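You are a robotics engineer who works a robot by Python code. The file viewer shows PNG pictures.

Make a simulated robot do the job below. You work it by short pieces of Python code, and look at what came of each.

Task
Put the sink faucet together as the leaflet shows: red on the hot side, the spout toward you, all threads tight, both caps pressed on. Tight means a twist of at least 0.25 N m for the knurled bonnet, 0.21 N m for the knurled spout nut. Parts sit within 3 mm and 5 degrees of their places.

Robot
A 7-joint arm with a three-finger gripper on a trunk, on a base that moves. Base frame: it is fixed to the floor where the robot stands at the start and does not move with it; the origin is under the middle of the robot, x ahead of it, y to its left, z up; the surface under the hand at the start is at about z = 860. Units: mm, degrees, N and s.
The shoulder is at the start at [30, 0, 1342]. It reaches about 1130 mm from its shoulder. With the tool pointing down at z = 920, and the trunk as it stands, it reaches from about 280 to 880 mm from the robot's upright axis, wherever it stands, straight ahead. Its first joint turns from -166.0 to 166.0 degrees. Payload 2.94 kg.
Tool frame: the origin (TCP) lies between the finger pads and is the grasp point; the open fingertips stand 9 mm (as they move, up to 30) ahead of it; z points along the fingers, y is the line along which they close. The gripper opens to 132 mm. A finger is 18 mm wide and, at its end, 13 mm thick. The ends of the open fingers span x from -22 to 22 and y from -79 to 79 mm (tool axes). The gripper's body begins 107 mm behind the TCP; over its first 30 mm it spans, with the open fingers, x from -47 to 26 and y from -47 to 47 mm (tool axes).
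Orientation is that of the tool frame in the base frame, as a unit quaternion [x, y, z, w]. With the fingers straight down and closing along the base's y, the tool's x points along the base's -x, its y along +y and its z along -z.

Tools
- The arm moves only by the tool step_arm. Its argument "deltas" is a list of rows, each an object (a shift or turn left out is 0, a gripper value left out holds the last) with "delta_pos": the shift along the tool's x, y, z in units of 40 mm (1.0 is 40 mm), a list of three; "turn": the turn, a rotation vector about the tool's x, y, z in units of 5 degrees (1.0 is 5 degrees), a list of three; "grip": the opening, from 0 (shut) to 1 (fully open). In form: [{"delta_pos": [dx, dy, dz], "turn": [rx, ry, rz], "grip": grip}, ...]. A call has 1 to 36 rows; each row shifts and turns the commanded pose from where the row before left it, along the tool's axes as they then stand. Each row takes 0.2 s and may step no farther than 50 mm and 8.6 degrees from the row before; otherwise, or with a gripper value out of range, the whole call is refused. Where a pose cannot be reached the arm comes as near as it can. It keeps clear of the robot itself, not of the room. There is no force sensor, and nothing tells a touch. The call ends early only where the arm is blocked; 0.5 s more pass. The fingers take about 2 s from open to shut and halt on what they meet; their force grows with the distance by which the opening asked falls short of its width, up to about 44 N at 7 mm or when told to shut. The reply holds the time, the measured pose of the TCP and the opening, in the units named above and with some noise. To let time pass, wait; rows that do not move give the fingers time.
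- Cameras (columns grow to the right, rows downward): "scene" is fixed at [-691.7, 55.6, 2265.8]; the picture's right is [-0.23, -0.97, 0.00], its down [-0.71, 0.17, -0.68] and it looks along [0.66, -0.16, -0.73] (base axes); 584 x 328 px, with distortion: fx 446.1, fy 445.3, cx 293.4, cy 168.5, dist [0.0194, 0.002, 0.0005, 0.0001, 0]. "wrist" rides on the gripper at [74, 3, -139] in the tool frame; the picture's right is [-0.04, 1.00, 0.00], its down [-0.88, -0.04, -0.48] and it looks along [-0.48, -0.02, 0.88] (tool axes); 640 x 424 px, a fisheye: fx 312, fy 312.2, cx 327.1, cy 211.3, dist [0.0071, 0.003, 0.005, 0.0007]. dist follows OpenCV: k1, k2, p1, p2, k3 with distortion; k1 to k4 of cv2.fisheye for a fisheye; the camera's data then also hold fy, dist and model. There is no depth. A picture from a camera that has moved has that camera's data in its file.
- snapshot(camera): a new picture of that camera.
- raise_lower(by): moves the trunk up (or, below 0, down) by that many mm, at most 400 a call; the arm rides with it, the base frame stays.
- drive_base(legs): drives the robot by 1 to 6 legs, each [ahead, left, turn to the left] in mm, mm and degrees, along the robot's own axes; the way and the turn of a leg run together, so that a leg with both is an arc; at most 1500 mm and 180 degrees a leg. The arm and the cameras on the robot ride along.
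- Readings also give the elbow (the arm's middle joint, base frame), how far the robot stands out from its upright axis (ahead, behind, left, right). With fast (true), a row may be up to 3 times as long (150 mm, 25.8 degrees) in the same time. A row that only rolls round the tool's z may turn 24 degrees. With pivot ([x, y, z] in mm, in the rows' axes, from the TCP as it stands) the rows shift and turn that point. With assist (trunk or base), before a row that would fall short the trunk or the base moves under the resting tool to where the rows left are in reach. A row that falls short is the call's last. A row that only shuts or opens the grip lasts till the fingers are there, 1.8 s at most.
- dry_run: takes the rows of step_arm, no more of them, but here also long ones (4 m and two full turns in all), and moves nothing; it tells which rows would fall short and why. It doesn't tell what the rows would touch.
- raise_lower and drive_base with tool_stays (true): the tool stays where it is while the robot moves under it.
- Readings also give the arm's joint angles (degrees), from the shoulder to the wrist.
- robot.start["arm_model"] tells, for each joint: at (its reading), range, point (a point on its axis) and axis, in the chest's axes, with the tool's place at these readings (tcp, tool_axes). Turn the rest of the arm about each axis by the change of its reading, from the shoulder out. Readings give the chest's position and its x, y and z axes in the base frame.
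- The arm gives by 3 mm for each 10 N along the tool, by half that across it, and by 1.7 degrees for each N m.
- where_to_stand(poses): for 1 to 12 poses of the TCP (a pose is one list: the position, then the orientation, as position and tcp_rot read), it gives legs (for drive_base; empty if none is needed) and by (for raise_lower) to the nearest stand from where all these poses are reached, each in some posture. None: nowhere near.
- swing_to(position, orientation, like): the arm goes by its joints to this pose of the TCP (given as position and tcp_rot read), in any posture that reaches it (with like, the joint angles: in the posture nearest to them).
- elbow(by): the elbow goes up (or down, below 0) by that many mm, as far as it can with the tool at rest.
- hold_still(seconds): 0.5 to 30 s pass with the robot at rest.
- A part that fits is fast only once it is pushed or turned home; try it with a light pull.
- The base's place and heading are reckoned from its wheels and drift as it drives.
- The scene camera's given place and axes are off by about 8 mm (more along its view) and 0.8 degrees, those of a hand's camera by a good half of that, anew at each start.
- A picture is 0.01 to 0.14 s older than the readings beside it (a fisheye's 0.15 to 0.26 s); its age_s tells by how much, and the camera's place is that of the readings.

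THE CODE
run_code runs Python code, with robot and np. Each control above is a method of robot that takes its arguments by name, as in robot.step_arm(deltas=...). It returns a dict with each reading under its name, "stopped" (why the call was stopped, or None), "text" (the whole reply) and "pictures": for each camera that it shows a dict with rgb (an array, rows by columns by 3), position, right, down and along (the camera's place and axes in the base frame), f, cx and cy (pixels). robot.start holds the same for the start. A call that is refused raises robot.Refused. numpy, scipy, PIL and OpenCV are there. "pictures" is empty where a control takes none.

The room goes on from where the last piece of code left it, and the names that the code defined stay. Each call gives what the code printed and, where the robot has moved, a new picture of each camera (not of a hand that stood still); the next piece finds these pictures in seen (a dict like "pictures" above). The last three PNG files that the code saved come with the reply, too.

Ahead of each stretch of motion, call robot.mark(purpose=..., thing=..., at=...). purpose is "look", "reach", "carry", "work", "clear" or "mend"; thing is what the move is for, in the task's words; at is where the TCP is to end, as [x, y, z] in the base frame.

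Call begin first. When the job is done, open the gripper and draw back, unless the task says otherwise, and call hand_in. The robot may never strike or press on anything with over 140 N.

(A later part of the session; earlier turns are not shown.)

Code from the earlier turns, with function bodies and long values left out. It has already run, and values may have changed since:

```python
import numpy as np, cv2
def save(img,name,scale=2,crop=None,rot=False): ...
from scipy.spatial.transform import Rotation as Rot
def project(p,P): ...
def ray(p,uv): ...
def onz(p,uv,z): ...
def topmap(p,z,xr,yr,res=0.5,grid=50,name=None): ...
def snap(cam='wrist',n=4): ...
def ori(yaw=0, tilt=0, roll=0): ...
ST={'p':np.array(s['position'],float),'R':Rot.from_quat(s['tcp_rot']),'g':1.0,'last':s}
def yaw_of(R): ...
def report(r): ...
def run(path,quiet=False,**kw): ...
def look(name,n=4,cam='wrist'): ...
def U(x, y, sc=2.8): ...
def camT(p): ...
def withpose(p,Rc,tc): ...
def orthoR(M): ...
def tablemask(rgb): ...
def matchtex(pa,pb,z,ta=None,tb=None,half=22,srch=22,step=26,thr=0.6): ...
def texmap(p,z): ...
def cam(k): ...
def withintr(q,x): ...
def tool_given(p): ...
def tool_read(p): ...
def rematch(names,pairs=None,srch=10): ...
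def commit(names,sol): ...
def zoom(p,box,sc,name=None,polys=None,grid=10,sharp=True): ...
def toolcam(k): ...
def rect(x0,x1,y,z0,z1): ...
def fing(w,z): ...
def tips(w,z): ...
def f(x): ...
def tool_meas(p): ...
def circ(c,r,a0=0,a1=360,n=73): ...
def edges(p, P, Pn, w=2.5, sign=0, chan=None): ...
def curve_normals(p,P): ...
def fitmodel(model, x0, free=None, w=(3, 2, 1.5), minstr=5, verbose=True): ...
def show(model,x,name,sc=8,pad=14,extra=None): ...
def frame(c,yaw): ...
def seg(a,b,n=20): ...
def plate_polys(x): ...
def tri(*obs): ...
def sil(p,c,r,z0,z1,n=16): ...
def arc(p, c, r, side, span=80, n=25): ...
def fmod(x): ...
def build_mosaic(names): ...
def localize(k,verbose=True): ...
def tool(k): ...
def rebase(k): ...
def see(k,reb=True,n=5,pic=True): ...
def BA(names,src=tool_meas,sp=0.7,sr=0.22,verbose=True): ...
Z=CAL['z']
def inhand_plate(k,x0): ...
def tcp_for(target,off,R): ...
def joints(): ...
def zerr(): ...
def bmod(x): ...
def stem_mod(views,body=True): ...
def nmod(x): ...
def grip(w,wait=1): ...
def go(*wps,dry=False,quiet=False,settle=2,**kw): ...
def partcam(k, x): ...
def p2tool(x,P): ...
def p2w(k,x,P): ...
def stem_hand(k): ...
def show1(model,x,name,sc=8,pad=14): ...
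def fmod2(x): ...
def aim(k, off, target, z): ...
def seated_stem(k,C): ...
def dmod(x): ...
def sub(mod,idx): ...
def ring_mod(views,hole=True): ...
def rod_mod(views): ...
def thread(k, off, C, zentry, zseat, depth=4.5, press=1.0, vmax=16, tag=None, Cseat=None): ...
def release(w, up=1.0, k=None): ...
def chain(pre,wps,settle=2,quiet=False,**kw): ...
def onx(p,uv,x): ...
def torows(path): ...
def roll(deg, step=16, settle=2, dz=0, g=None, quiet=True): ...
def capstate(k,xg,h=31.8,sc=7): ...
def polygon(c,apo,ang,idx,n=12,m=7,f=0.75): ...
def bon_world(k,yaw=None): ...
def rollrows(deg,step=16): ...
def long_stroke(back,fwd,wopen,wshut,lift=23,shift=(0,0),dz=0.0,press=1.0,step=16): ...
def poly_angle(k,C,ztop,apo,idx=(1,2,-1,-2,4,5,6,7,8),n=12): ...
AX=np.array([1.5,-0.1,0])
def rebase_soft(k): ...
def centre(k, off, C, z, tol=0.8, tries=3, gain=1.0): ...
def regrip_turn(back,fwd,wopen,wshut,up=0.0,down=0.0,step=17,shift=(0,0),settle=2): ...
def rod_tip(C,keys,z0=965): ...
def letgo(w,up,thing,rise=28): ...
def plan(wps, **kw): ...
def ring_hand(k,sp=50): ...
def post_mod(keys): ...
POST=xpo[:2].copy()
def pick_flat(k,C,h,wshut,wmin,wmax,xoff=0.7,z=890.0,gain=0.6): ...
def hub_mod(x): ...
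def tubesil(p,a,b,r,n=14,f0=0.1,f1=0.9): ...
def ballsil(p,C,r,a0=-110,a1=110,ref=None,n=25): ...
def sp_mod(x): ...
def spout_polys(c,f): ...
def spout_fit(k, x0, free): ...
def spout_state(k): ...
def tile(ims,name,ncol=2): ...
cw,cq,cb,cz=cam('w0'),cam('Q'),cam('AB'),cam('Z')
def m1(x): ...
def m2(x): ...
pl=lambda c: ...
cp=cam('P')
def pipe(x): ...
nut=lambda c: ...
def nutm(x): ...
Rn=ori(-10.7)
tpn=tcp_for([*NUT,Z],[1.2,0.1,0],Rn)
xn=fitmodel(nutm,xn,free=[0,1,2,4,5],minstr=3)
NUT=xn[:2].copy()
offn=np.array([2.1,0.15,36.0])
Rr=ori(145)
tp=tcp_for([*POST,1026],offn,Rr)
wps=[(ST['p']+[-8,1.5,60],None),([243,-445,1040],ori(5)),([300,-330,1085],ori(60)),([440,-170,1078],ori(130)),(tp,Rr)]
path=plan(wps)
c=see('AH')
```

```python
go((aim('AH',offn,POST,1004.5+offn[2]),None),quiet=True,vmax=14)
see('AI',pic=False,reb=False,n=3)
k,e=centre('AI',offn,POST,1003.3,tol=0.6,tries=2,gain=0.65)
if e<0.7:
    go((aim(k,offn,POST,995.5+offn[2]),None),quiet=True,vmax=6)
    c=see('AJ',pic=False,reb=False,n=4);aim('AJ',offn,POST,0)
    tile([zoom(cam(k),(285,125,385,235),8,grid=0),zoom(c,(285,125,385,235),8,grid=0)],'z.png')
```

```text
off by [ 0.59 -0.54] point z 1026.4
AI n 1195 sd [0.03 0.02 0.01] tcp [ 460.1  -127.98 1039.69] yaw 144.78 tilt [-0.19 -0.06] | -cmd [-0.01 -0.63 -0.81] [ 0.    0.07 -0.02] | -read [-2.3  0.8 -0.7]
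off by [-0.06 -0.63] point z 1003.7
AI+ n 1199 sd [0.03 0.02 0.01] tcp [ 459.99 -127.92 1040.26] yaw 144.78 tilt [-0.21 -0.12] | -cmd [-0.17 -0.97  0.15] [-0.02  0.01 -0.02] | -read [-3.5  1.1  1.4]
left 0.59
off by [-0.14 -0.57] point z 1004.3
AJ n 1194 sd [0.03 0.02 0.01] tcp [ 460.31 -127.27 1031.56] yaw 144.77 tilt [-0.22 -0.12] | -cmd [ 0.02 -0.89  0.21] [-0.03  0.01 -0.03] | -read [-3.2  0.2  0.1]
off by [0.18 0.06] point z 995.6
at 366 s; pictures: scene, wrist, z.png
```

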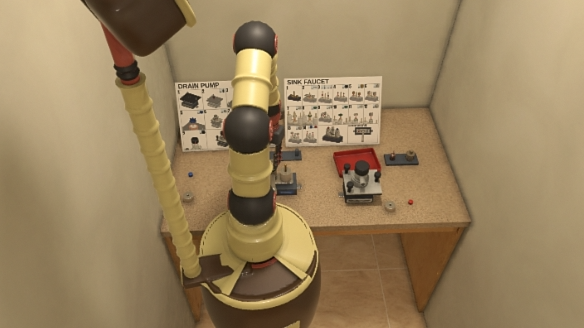

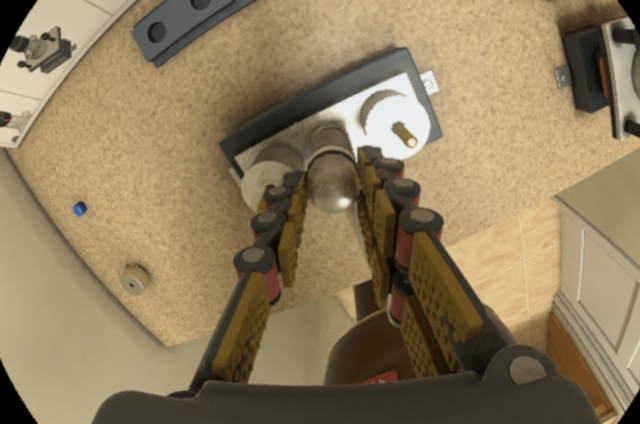

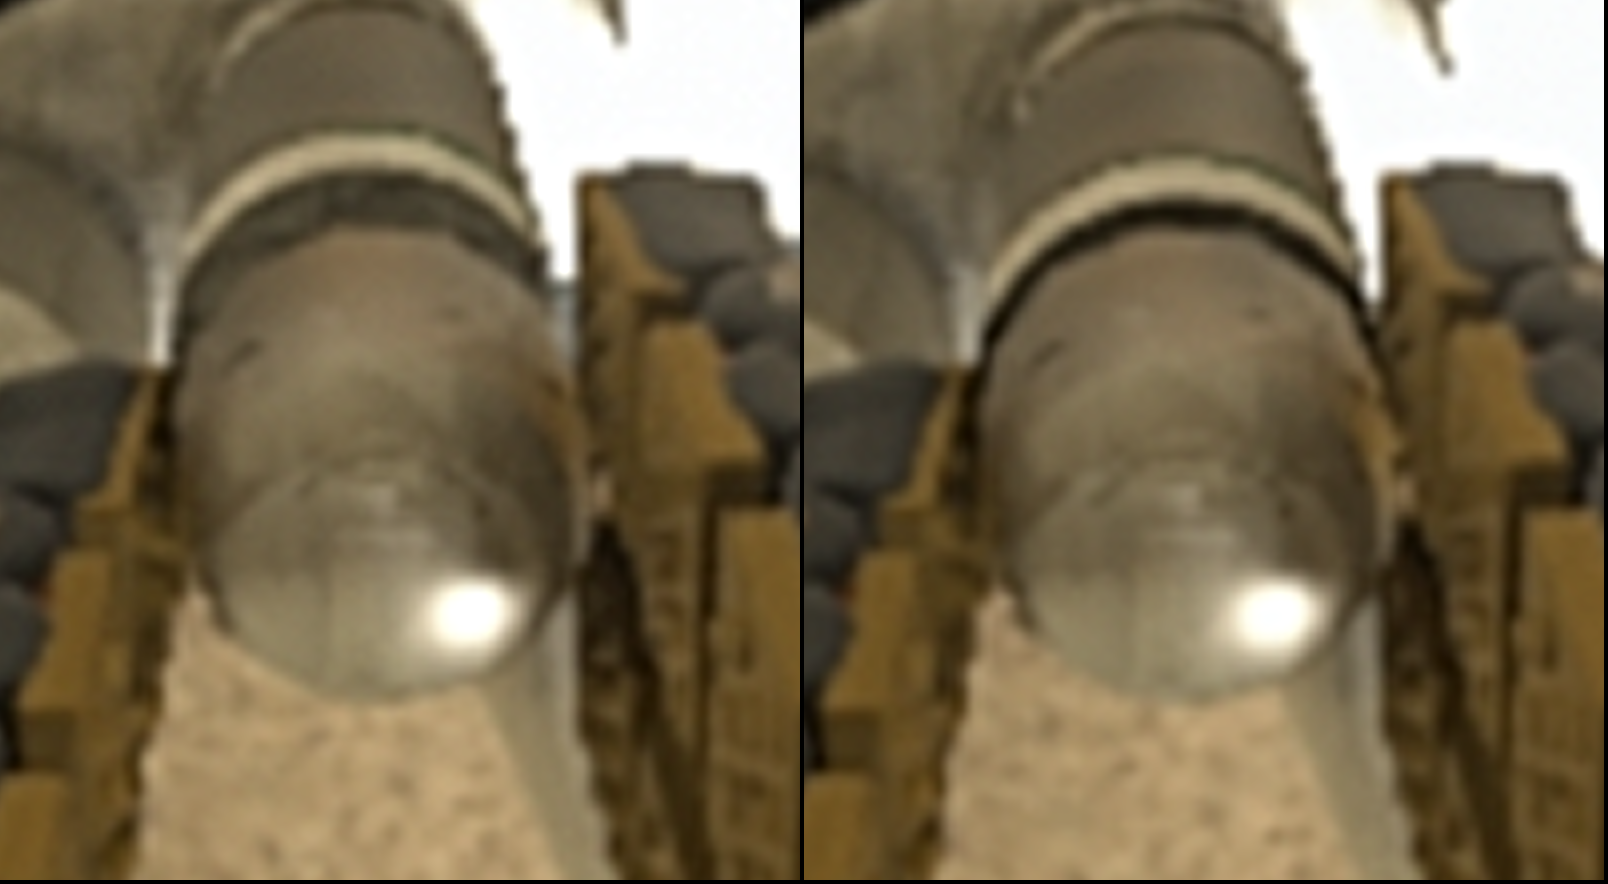

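```python
go((ST['p']+[0,0,-3.8],None),quiet=True,vmax=6)
c=see('AJ2',pic=False,reb=False,n=4);aim('AJ2',offn,POST,0);print(ST['last']["joints allow a turn about the tool's z of"])
tile([zoom(cam('AJ'),(285,125,385,235),8,grid=0),zoom(c,(285,125,385,235),8,grid=0)],'z.png')
```

```text
AJ2 n 1192 sd [0.03 0.02 0.01] tcp [ 460.   -127.43 1029.73] yaw 144.80 tilt [-0.26 -0.07] | -cmd [-0.29 -1.05  2.18] [-0.07  0.05 -0.  ] | -read [-2.3  0.2 -0.2]
off by [-0.15 -0.12] point z 993.7
[330.0, -10.0]
at 367 s; pictures: scene, wrist, z.png
```

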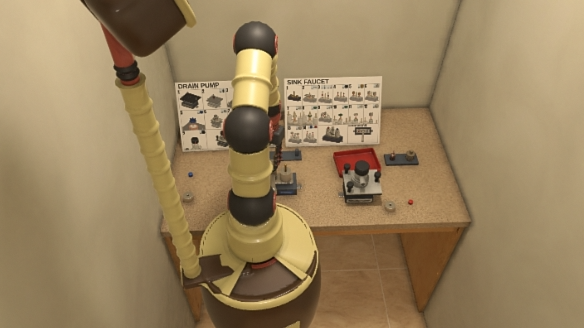

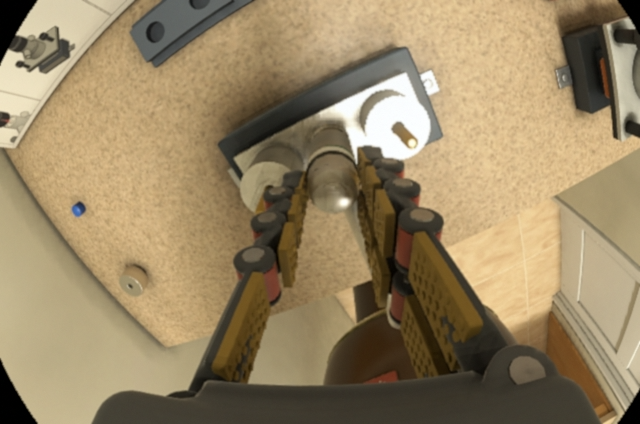

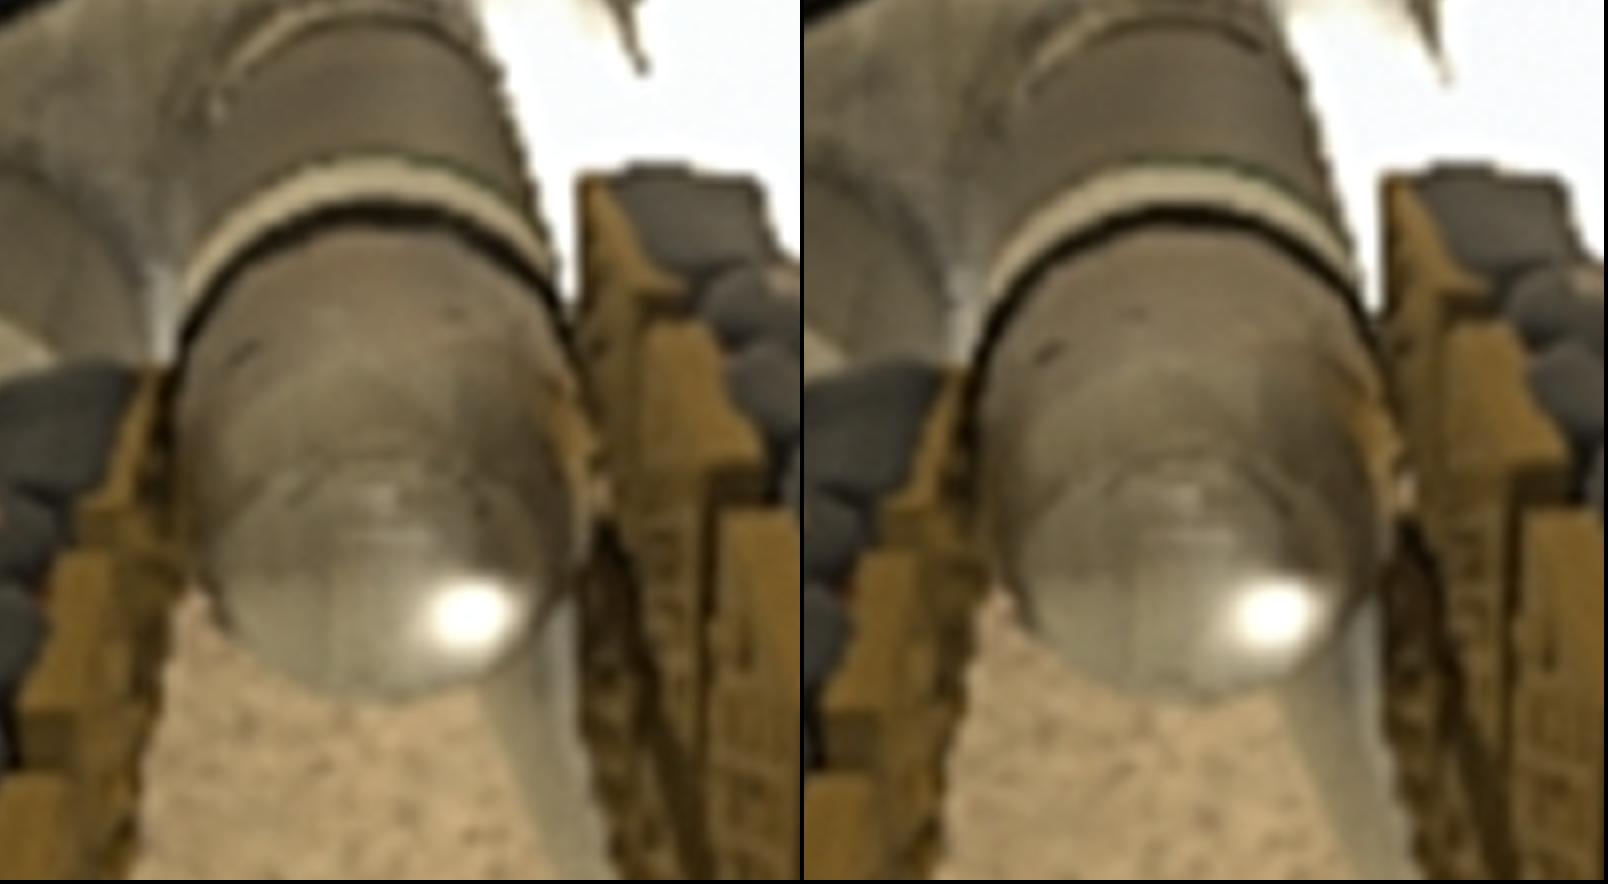

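```python
robot.mark(purpose='work',thing='spout nut',at=list(ST['p']))
roll(156);c=see('AK',pic=False,reb=False,n=3);aim('AK',offn,POST,0)
def spoutdir(k):
    c=cam(k)
    def mod(x):
        d=np.array([np.cos(np.radians(x[0])),np.sin(np.radians(x[0])),0]);P=lambda s:np.r_[POST,0]+s*d+[0,0,961+(s-30)*0.58+x[1]]
        return [(c,S) for S in tubesil(c,P(50),P(100),x[2])]
    return mod
x=fitmodel(spoutdir('AK'),[169.7,0,9.5],free=[0,2]);x=fitmodel(spoutdir('AC'),[169.7,0,9.5],free=[0,2])
zoom(c,(285,125,385,235),8,'z.png',grid=0);
```

```text
AK n 1260 sd [0.02 0.02 0.01] tcp [ 463.83 -128.86 1029.07] yaw -10.87 tilt [-0.52 -0.04] | -cmd [ 0.76 -1.51  1.51] [-0.33  0.09  0.33] | -read [0.5 0.7 1.1]
off by [-0.01  0.16] point z 993.1
(p, a, b, r, n=14, f0=0.1, f1=0.9)
fit [169.33   0.     9.49] n 28 mad px 0.11
fit [169.13   0.     9.47] n 28 mad px 0.21
at 370 s; pictures: scene, wrist, z.png
```

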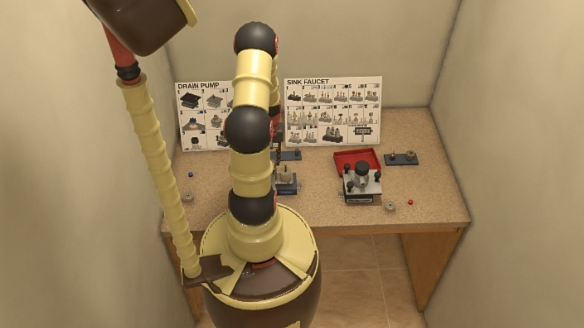

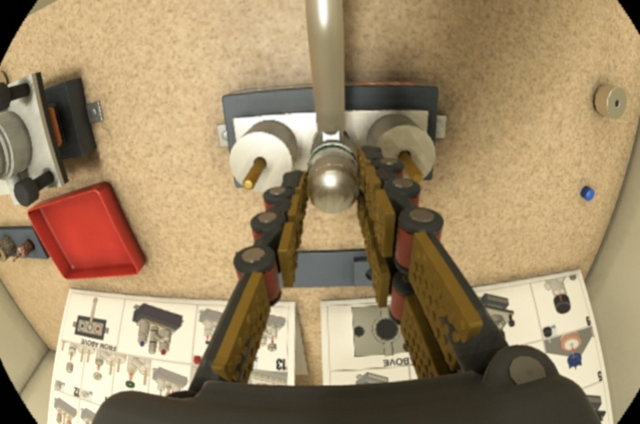

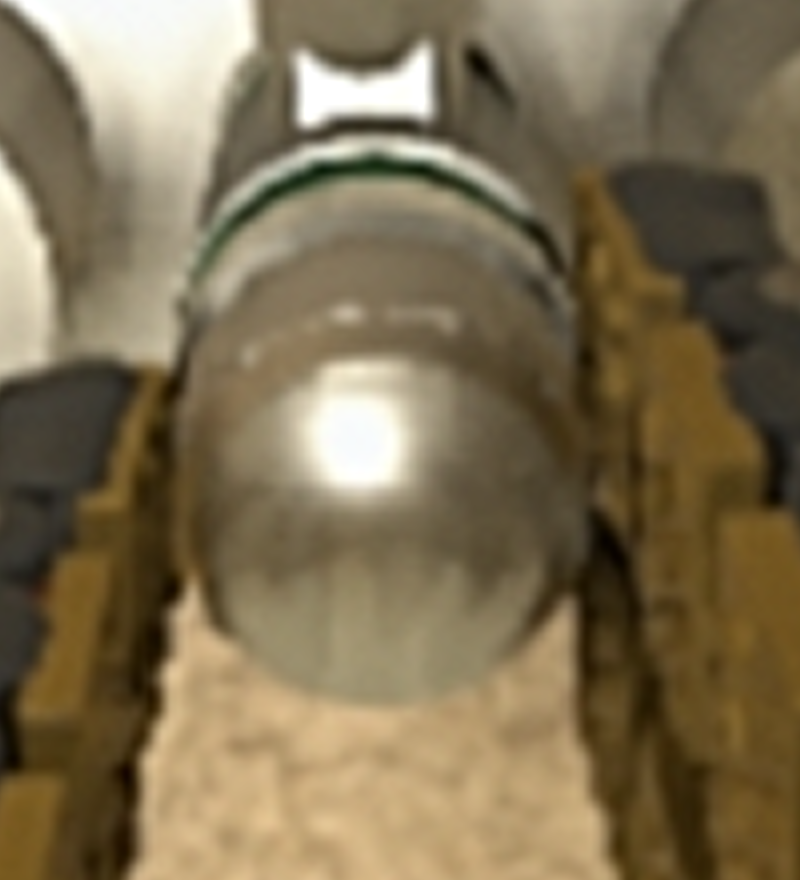

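```python
def rollz(deg,dz=0,step=16):
    r=robot.step_arm(deltas=([{'delta_pos':[0,0,dz/40]}] if dz else [])+rollrows(deg,step)+[{},{}])
    c=ST['p']+ST['R'].apply(AX+[0,0,dz]);ST['R']=ST['R']*Rot.from_euler('z',deg,degrees=True);ST['p']=c-ST['R'].apply(AX);ST['last']=r
    if r['stopped']: report(r)
rollz(169,1.0)
c=see('AK2',pic=False,reb=False,n=3);aim('AK2',offn,POST,0);joints();print(ST['p'],ST['last']['width'])
zoom(c,(285,125,385,235),8,'z.png',grid=0);
```

```text
AK2 n 1080 sd [0.03 0.02 0.01] tcp [ 459.98 -128.58 1028.16] yaw -179.93 tilt [-0.36 -0.06] | -cmd [-0.1  -1.31  1.61] [-0.17  0.07  0.26] | -read [-3.   0.9  0.5]
off by [ 0.29 -0.14] point z 992.2
   j [16.4, 9.8, 44.5, 102.1, -1.0, 23.3, 164.6] chest [4.8, -0.9, 1342.8] [0.0032, -0.0006, 1.0]
[ 460.0811 -127.2611 1026.5522] 28.8
at 373 s; pictures: scene, wrist, z.png
```

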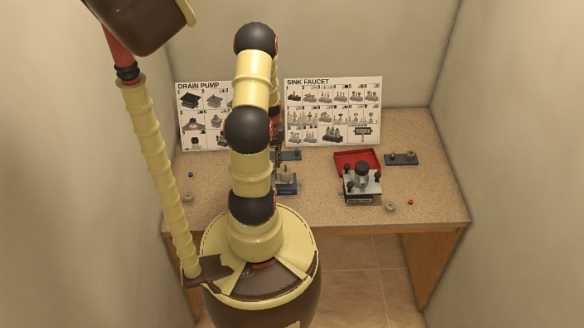

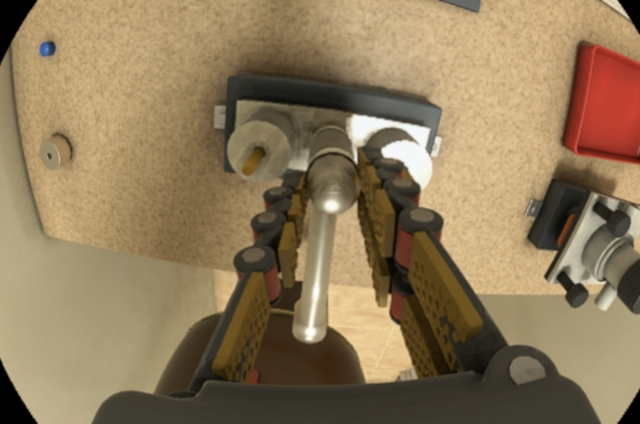

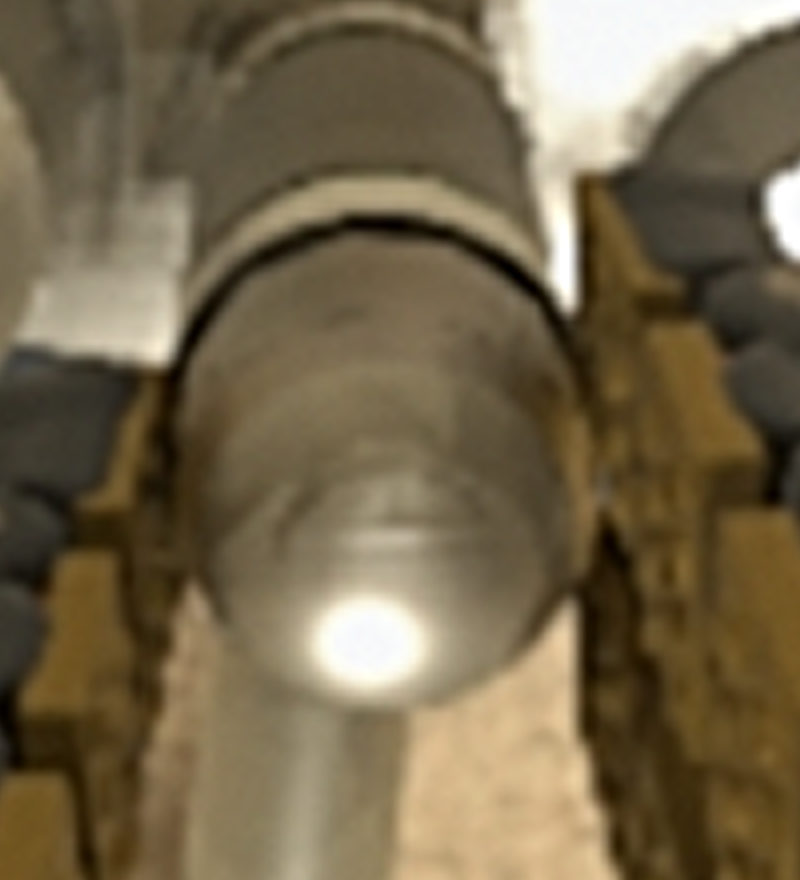

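```python
regrip_turn(330,161,41,18,up=-1.5,down=2.0,step=16,shift=(0,0.3))
c=see('AK3',pic=False,reb=False,n=3);joints();print(ST['p'],ST['last']['width'])
x=fitmodel(spoutdir('AK3'),[169.7,0,9.5],free=[0,2])
tile([zoom(cam('AK'),(285,125,385,235),8,grid=0),zoom(c,(285,125,385,235),8,grid=0)],'z.png')
```

```text
AK3 n 1252 sd [0.02 0.02 0.01] tcp [ 463.8  -128.95 1023.7 ] yaw -10.77 tilt [-0.32 -0.04] | -cmd [ 0.72 -1.88  0.64] [-0.13  0.09  0.42] | -read [ 0.1 -0.1  0.4]
   j [16.4, 10.5, 44.3, 102.3, -0.6, 22.6, -5.1] chest [4.6, -0.7, 1341.8] [0.0039, -0.0012, 1.0]
[ 463.0801 -127.071  1023.0593] 28.8
fit [169.3    0.     9.55] n 28 mad px 0.21
at 381 s; pictures: scene, wrist, z.png
```

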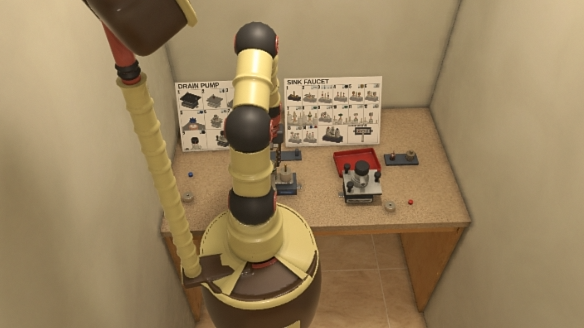

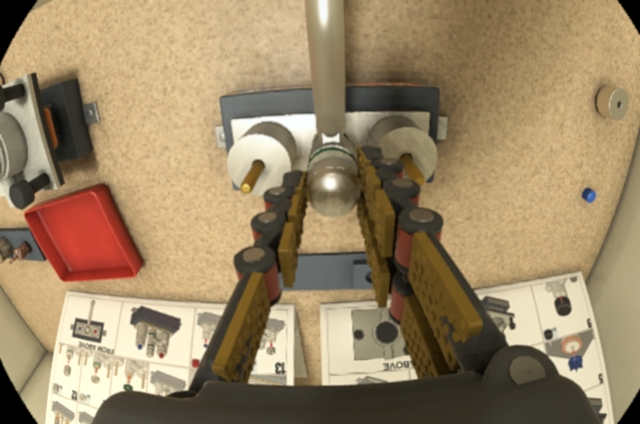

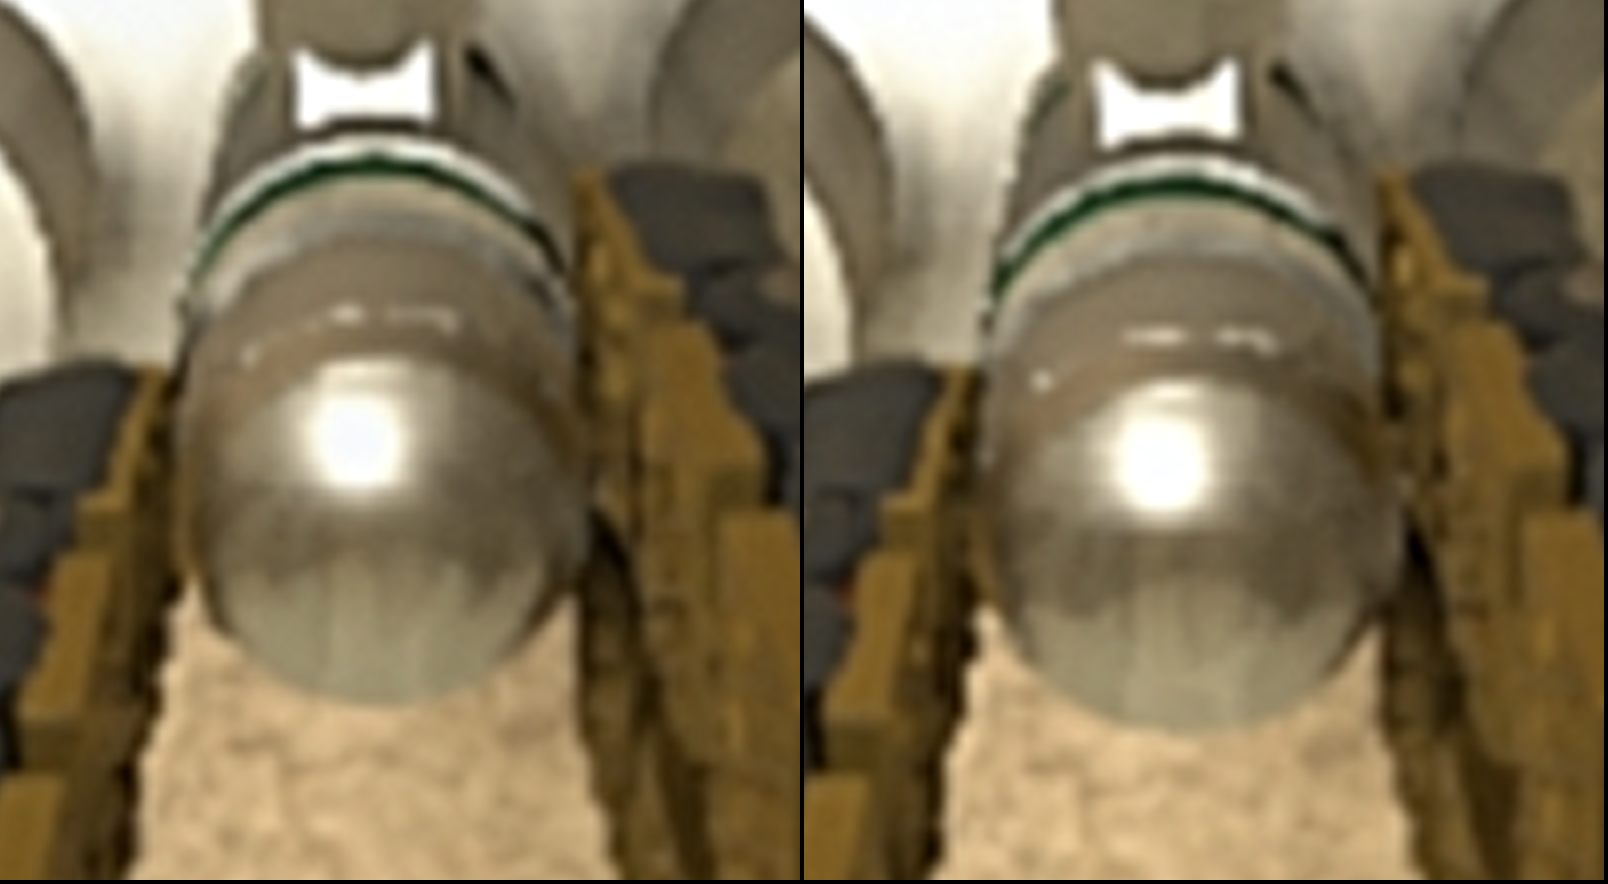

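```python
rollz(170,1.0)
c=see('AK4',pic=False,reb=False,n=3);joints();print(ST['p'],ST['last']['width'])
x=fitmodel(spoutdir('AK4'),[169.7,0,9.5],free=[0,2])
tile([zoom(cam('AK2'),(285,125,385,235),8,grid=0),zoom(c,(285,125,385,235),8,grid=0)],'z.png')
```

```text
AK4 n 1069 sd [0.03 0.02 0.01] tcp [ 459.85 -128.61 1022.91] yaw 179.61 tilt [-0.3  -0.15] | -cmd [-0.24 -1.66  0.86] [-0.11 -0.02  0.8 ] | -read [-3.  -0.6  1.6]
   j [16.4, 10.2, 44.9, 101.9, -0.7, 22.6, 165.0] chest [4.1, -0.5, 1342.1] [0.0034, -0.0006, 1.0]
[ 460.0898 -126.9498 1022.0522] 28.8
fit [169.7    0.     9.53] n 27 mad px 0.22
at 384 s; pictures: scene, wrist, z.png
```

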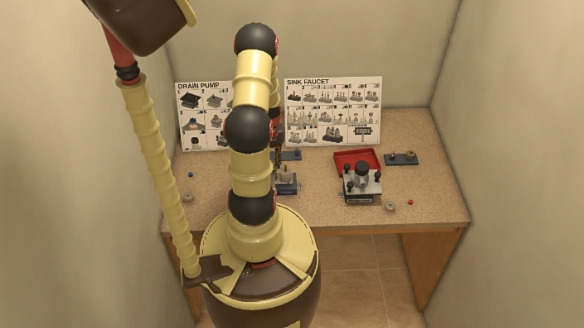

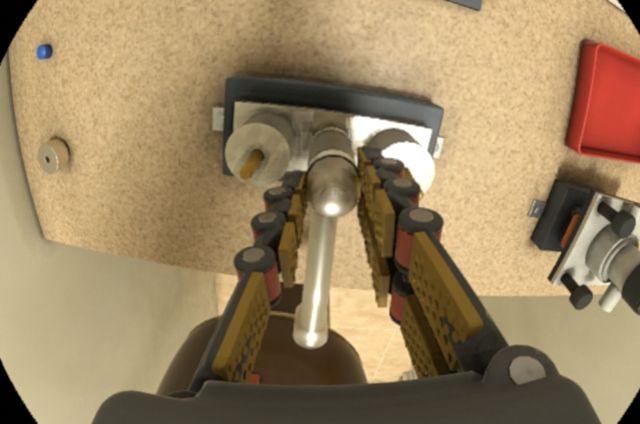

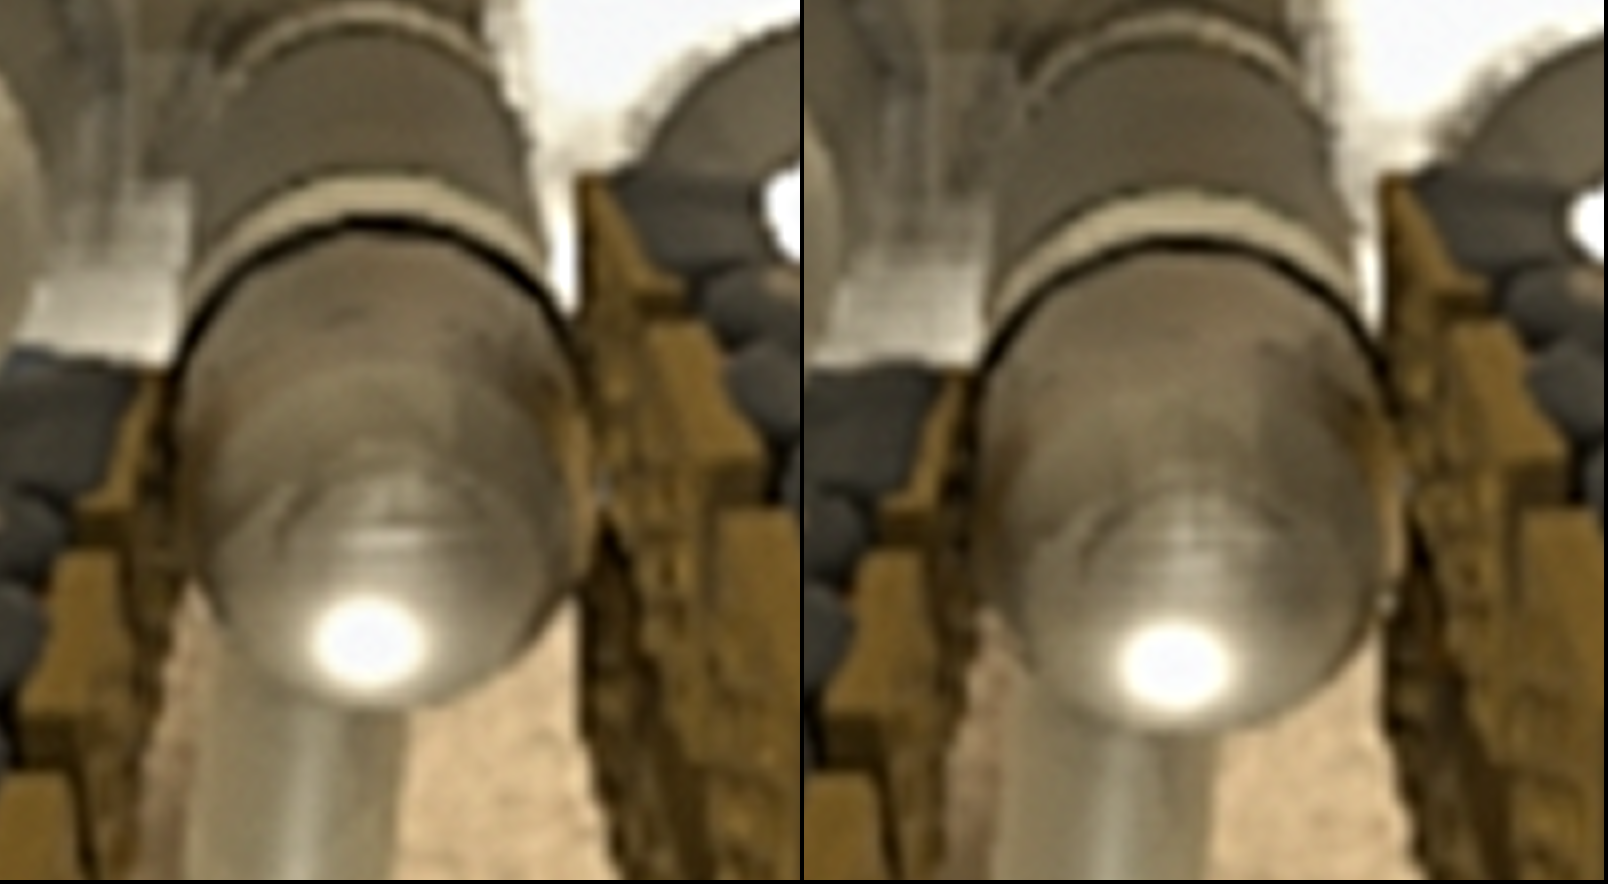

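```python
regrip_turn(240,71,41,18,up=0.5,down=1.0,step=12,shift=(0,0))
c=see('AK5',pic=False,reb=False,n=4);joints();print(ST['p'],ST['last']['width'])
x=fitmodel(spoutdir('AK5'),[169.7,0,9.5],free=[0,2])
tile([zoom(cam('AK3'),(285,125,385,235),8,grid=0),zoom(c,(285,125,385,235),8,grid=0)],'z.png')
```

```text
AK5 n 1227 sd [0.02 0.02 0.01] tcp [ 464.93 -128.95 1022.02] yaw -11.67 tilt [-0.51 -0.49] | -cmd [ 1.85 -1.85  0.46] [-0.32 -0.36  0.53] | -read [-0.4  0.7  0.2]
   j [16.5, 10.2, 44.7, 102.4, -0.7, 21.7, -4.0] chest [6.7, -2.0, 1342.0] [0.0049, -0.0009, 1.0]
[ 463.0799 -127.1019 1021.5594] 29.8
fit [169.16   0.     9.47] n 28 mad px 0.11
at 391 s; pictures: scene, wrist, z.png
```

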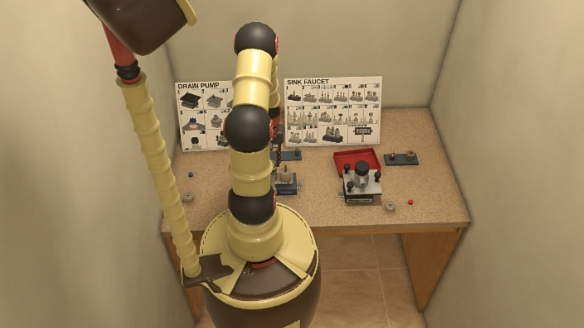

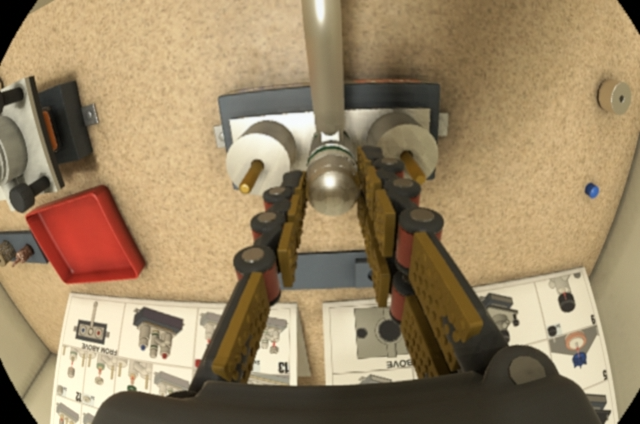

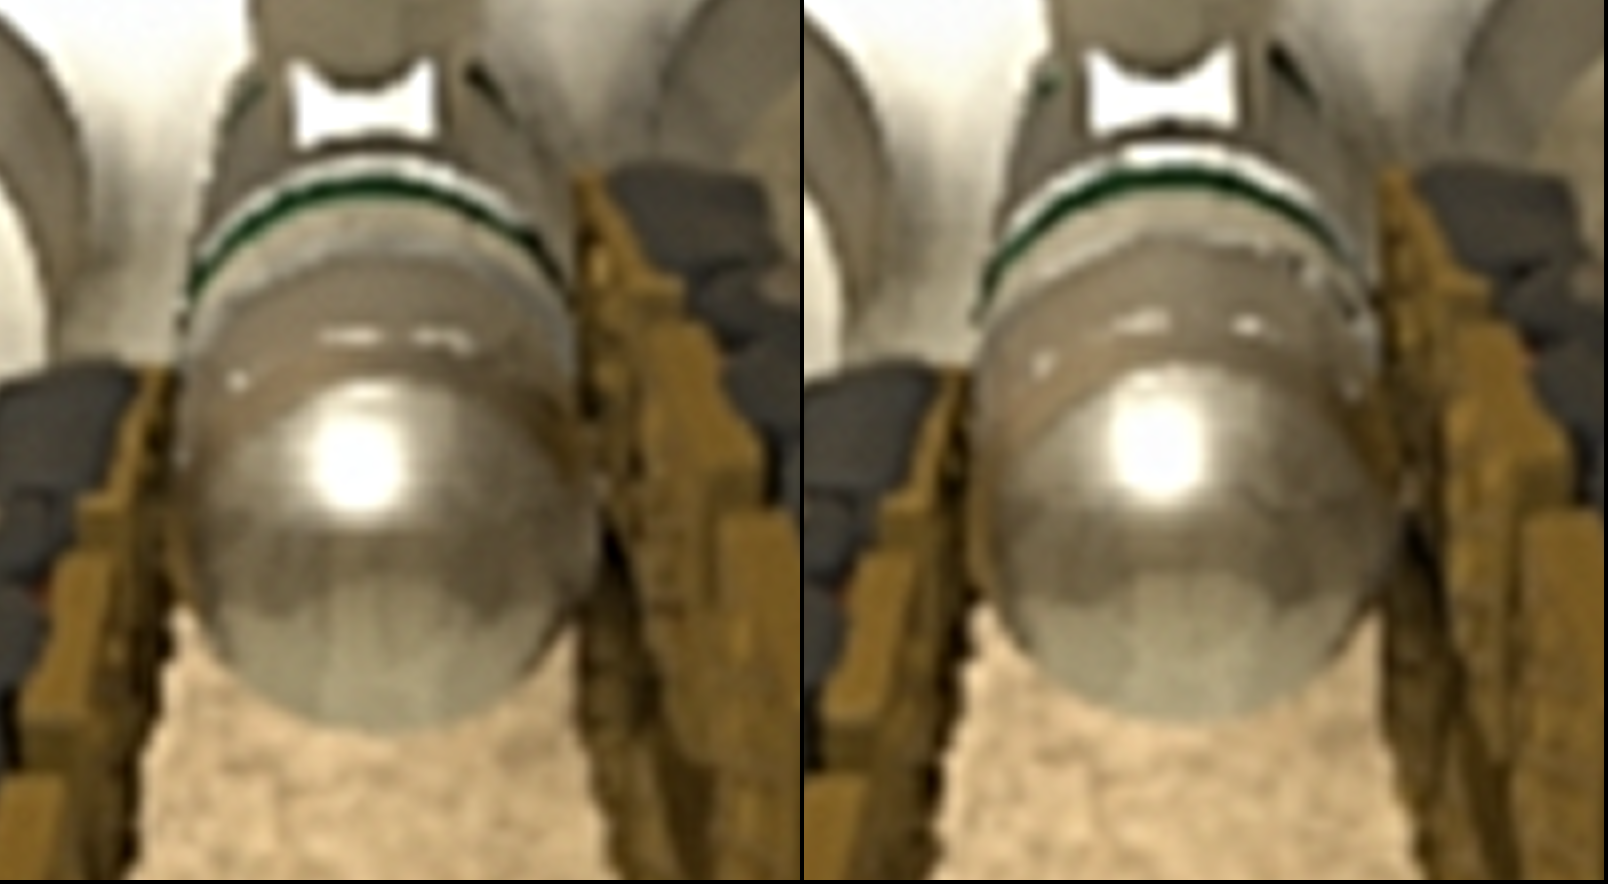

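```python
roll(15,step=8)
c=see('AK6',pic=False,reb=False,n=5);print(ST['last']['width'])
def nut_angle(k,zb=990.3,zt=None):
    c=cam(k);yw=yaw_of(tool(k)[0]);best=[]
    def mod(x):
        cd=np.degrees(np.arctan2(*(c['position'][:2]-x[:2])[::-1]))
        idx=[i for i in range(12) if abs((x[3]+30*i-cd+180)%360-180)<62]
        return [(c,P) for P in polygon(x[:3],x[4],x[3],idx,n=12,m=9,f=0.8)]
    for a0 in np.arange(0,30,3.):
        x0=[*POST,zb,a0,14.5];M=mod(np.array(x0));cd=np.degrees(np.arctan2(*(c['position'][:2]-POST)[::-1]))
        idx=[i for i in range(12) if abs((a0+30*i-cd+180)%360-180)<55]
        m=lambda x:[(c,P) for P in polygon(x[:3],x[4],x[3],idx,n=12,m=9,f=0.8)]
        x=fitmodel(m,x0,free=[0,1,3],w=(1.5,1.2),minstr=1.0,verbose=False)
        e=np.concatenate([np.abs(((project(cc,P)-ed[0])*ed[1]).sum(1)) for cc,P in m(x) for ed in [edges(cc,P,curve_normals(cc,P),1.2)]])
        best.append((np.mean(np.minimum(e,0.6)),x))
    best.sort(key=lambda t:t[0]);print(k,'yaw %.1f'%yw,[(round(s,2),round(x[3]%30,1)) for s,x in best[:4]]);return best[0][1]
for k in ['AJ','AK','AK2','AK3','AK4','AK5','AK6']: nut_angle(k,{'AJ':995.6,'AK':993.1,'AK2':992.2,'AK3':991.4}.get(k,990.4))
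ims=[]
for k in ['AK5','AK6']:
    im=topmap(cam(k),990.4,(POST[0]-22,POST[0]+22),(POST[1]-22,POST[1]+22),0.05,grid=0).astype(np.float32)
    im=np.clip(128+2.2*(im-cv2.GaussianBlur(im,(0,0),40))+0.5*(im-128),0,255).astype(np.uint8);ims.append(im)
tile(ims,'z.png')
```

```text
AK6 n 1172 sd [0.03 0.02 0.01] tcp [ 464.66 -129.77 1021.85] yaw -26.79 tilt [-0.5  -0.39] | -cmd [ 1.69 -2.3   0.29] [-0.31 -0.26  0.4 ] | -read [-0.5  0.4  0.2]
29.8
AJ yaw 144.8 [(np.float64(0.09), np.float64(17.7)), (np.float64(0.09), np.float64(17.8)), (np.float64(0.12), np.float64(18.9)), (np.float64(0.13), np.float64(17.6))]
AK yaw -10.9 [(np.float64(0.21), np.float64(12.8)), (np.float64(0.21), np.float64(10.4)), (np.float64(0.21), np.float64(11.1)), (np.float64(0.23), np.float64(10.6))]
AK2 yaw -179.9 [(np.float64(0.2), np.float64(1.0)), (np.float64(0.22), np.float64(18.1)), (np.float64(0.26), np.float64(28.0)), (np.float64(0.26), np.float64(8.8))]
AK3 yaw -10.8 [(np.float64(0.2), np.float64(13.2)), (np.float64(0.2), np.float64(13.3)), (np.float64(0.2), np.float64(13.3)), (np.float64(0.22), np.float64(13.4))]
AK4 yaw 179.6 [(np.float64(0.2), np.float64(26.4)), (np.float64(0.21), np.float64(28.3)), (np.float64(0.25), np.float64(1.4)), (np.float64(0.3), np.float64(26.2))]
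AK5 yaw -11.7 [(np.float64(0.33), np.float64(10.3)), (np.float64(0.33), np.float64(15.9)), (np.float64(0.34), np.float64(10.8)), (np.float64(0.38), np.float64(1.5))]
AK6 yaw -26.8 [(np.float64(0.35), np.float64(25.9)), (np.float64(0.35), np.float64(6.3)), (np.float64(0.35), np.float64(25.8)), (np.float64(0.35), np.float64(5.5))]
at 392 s; pictures: scene, wrist, z.png
```

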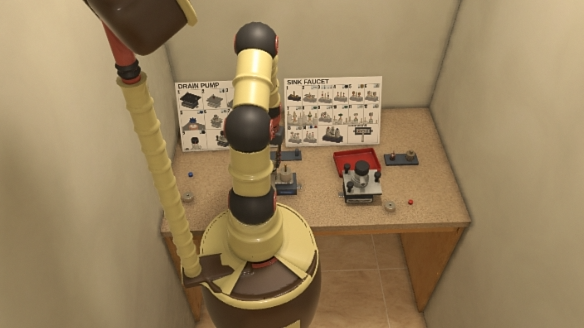

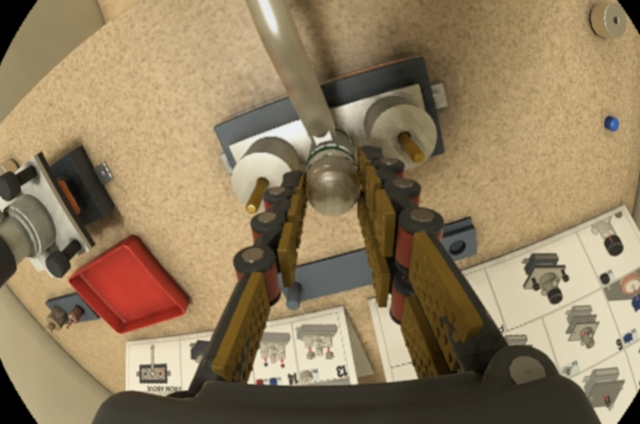

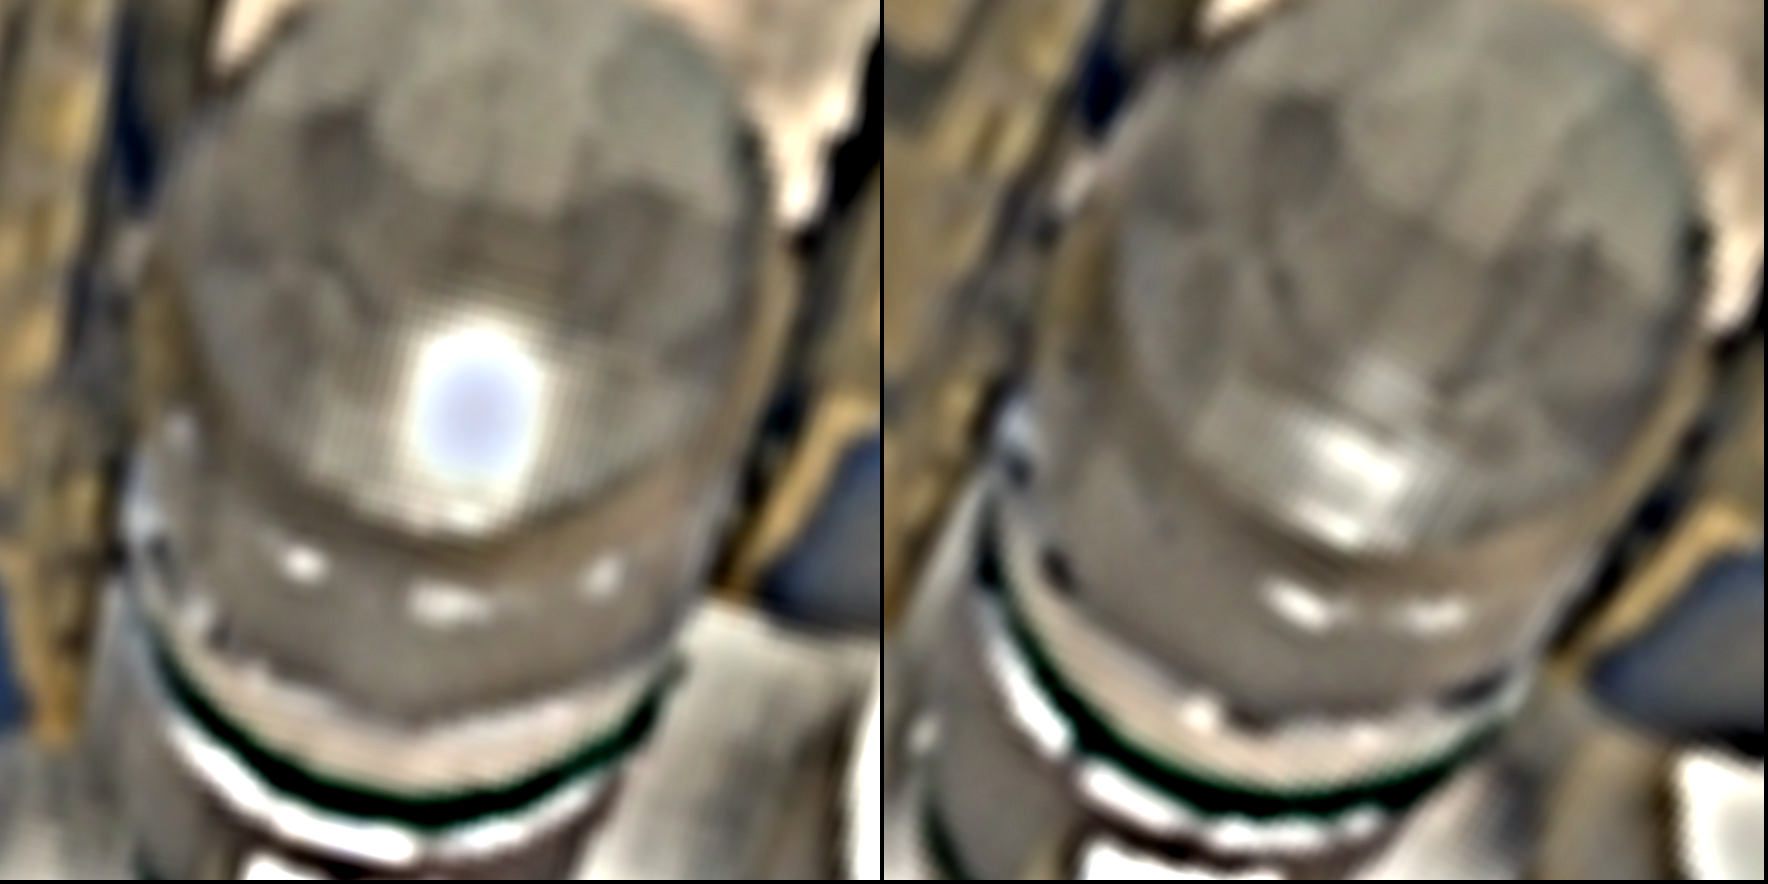

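```python
rollz(150,0.8,step=14)
c=see('AK7',pic=False,reb=False,n=5);print(ST['last']['width']);joints()
nut_angle('AK7',990.2);x=fitmodel(spoutdir('AK7'),[169.7,0,9.5],free=[0,2])
tile([zoom(cam('AK4'),(285,125,385,235),8,grid=0),zoom(c,(285,125,385,235),8,grid=0)],'z.png')
```

```text
AK7 n 1040 sd [0.03 0.02 0.01] tcp [ 459.74 -129.02 1021.19] yaw -176.28 tilt [-0.18 -0.1 ] | -cmd [-0.36 -1.96  0.43] [0.01 0.03 0.92] | -read [-1.8 -0.  -0.2]
28.9
   j [16.5, 10.4, 44.9, 101.9, -0.6, 22.5, 160.9] chest [4.1, -0.8, 1341.7] [0.0036, -0.0011, 1.0]
AK7 yaw -176.3 [(np.float64(0.3), np.float64(0.6)), (np.float64(0.32), np.float64(28.5)), (np.float64(0.32), np.float64(4.2)), (np.float64(0.32), np.float64(3.5))]
fit [168.06   0.     8.48] n 22 mad px 0.46
at 395 s; pictures: scene, wrist, z.png
```

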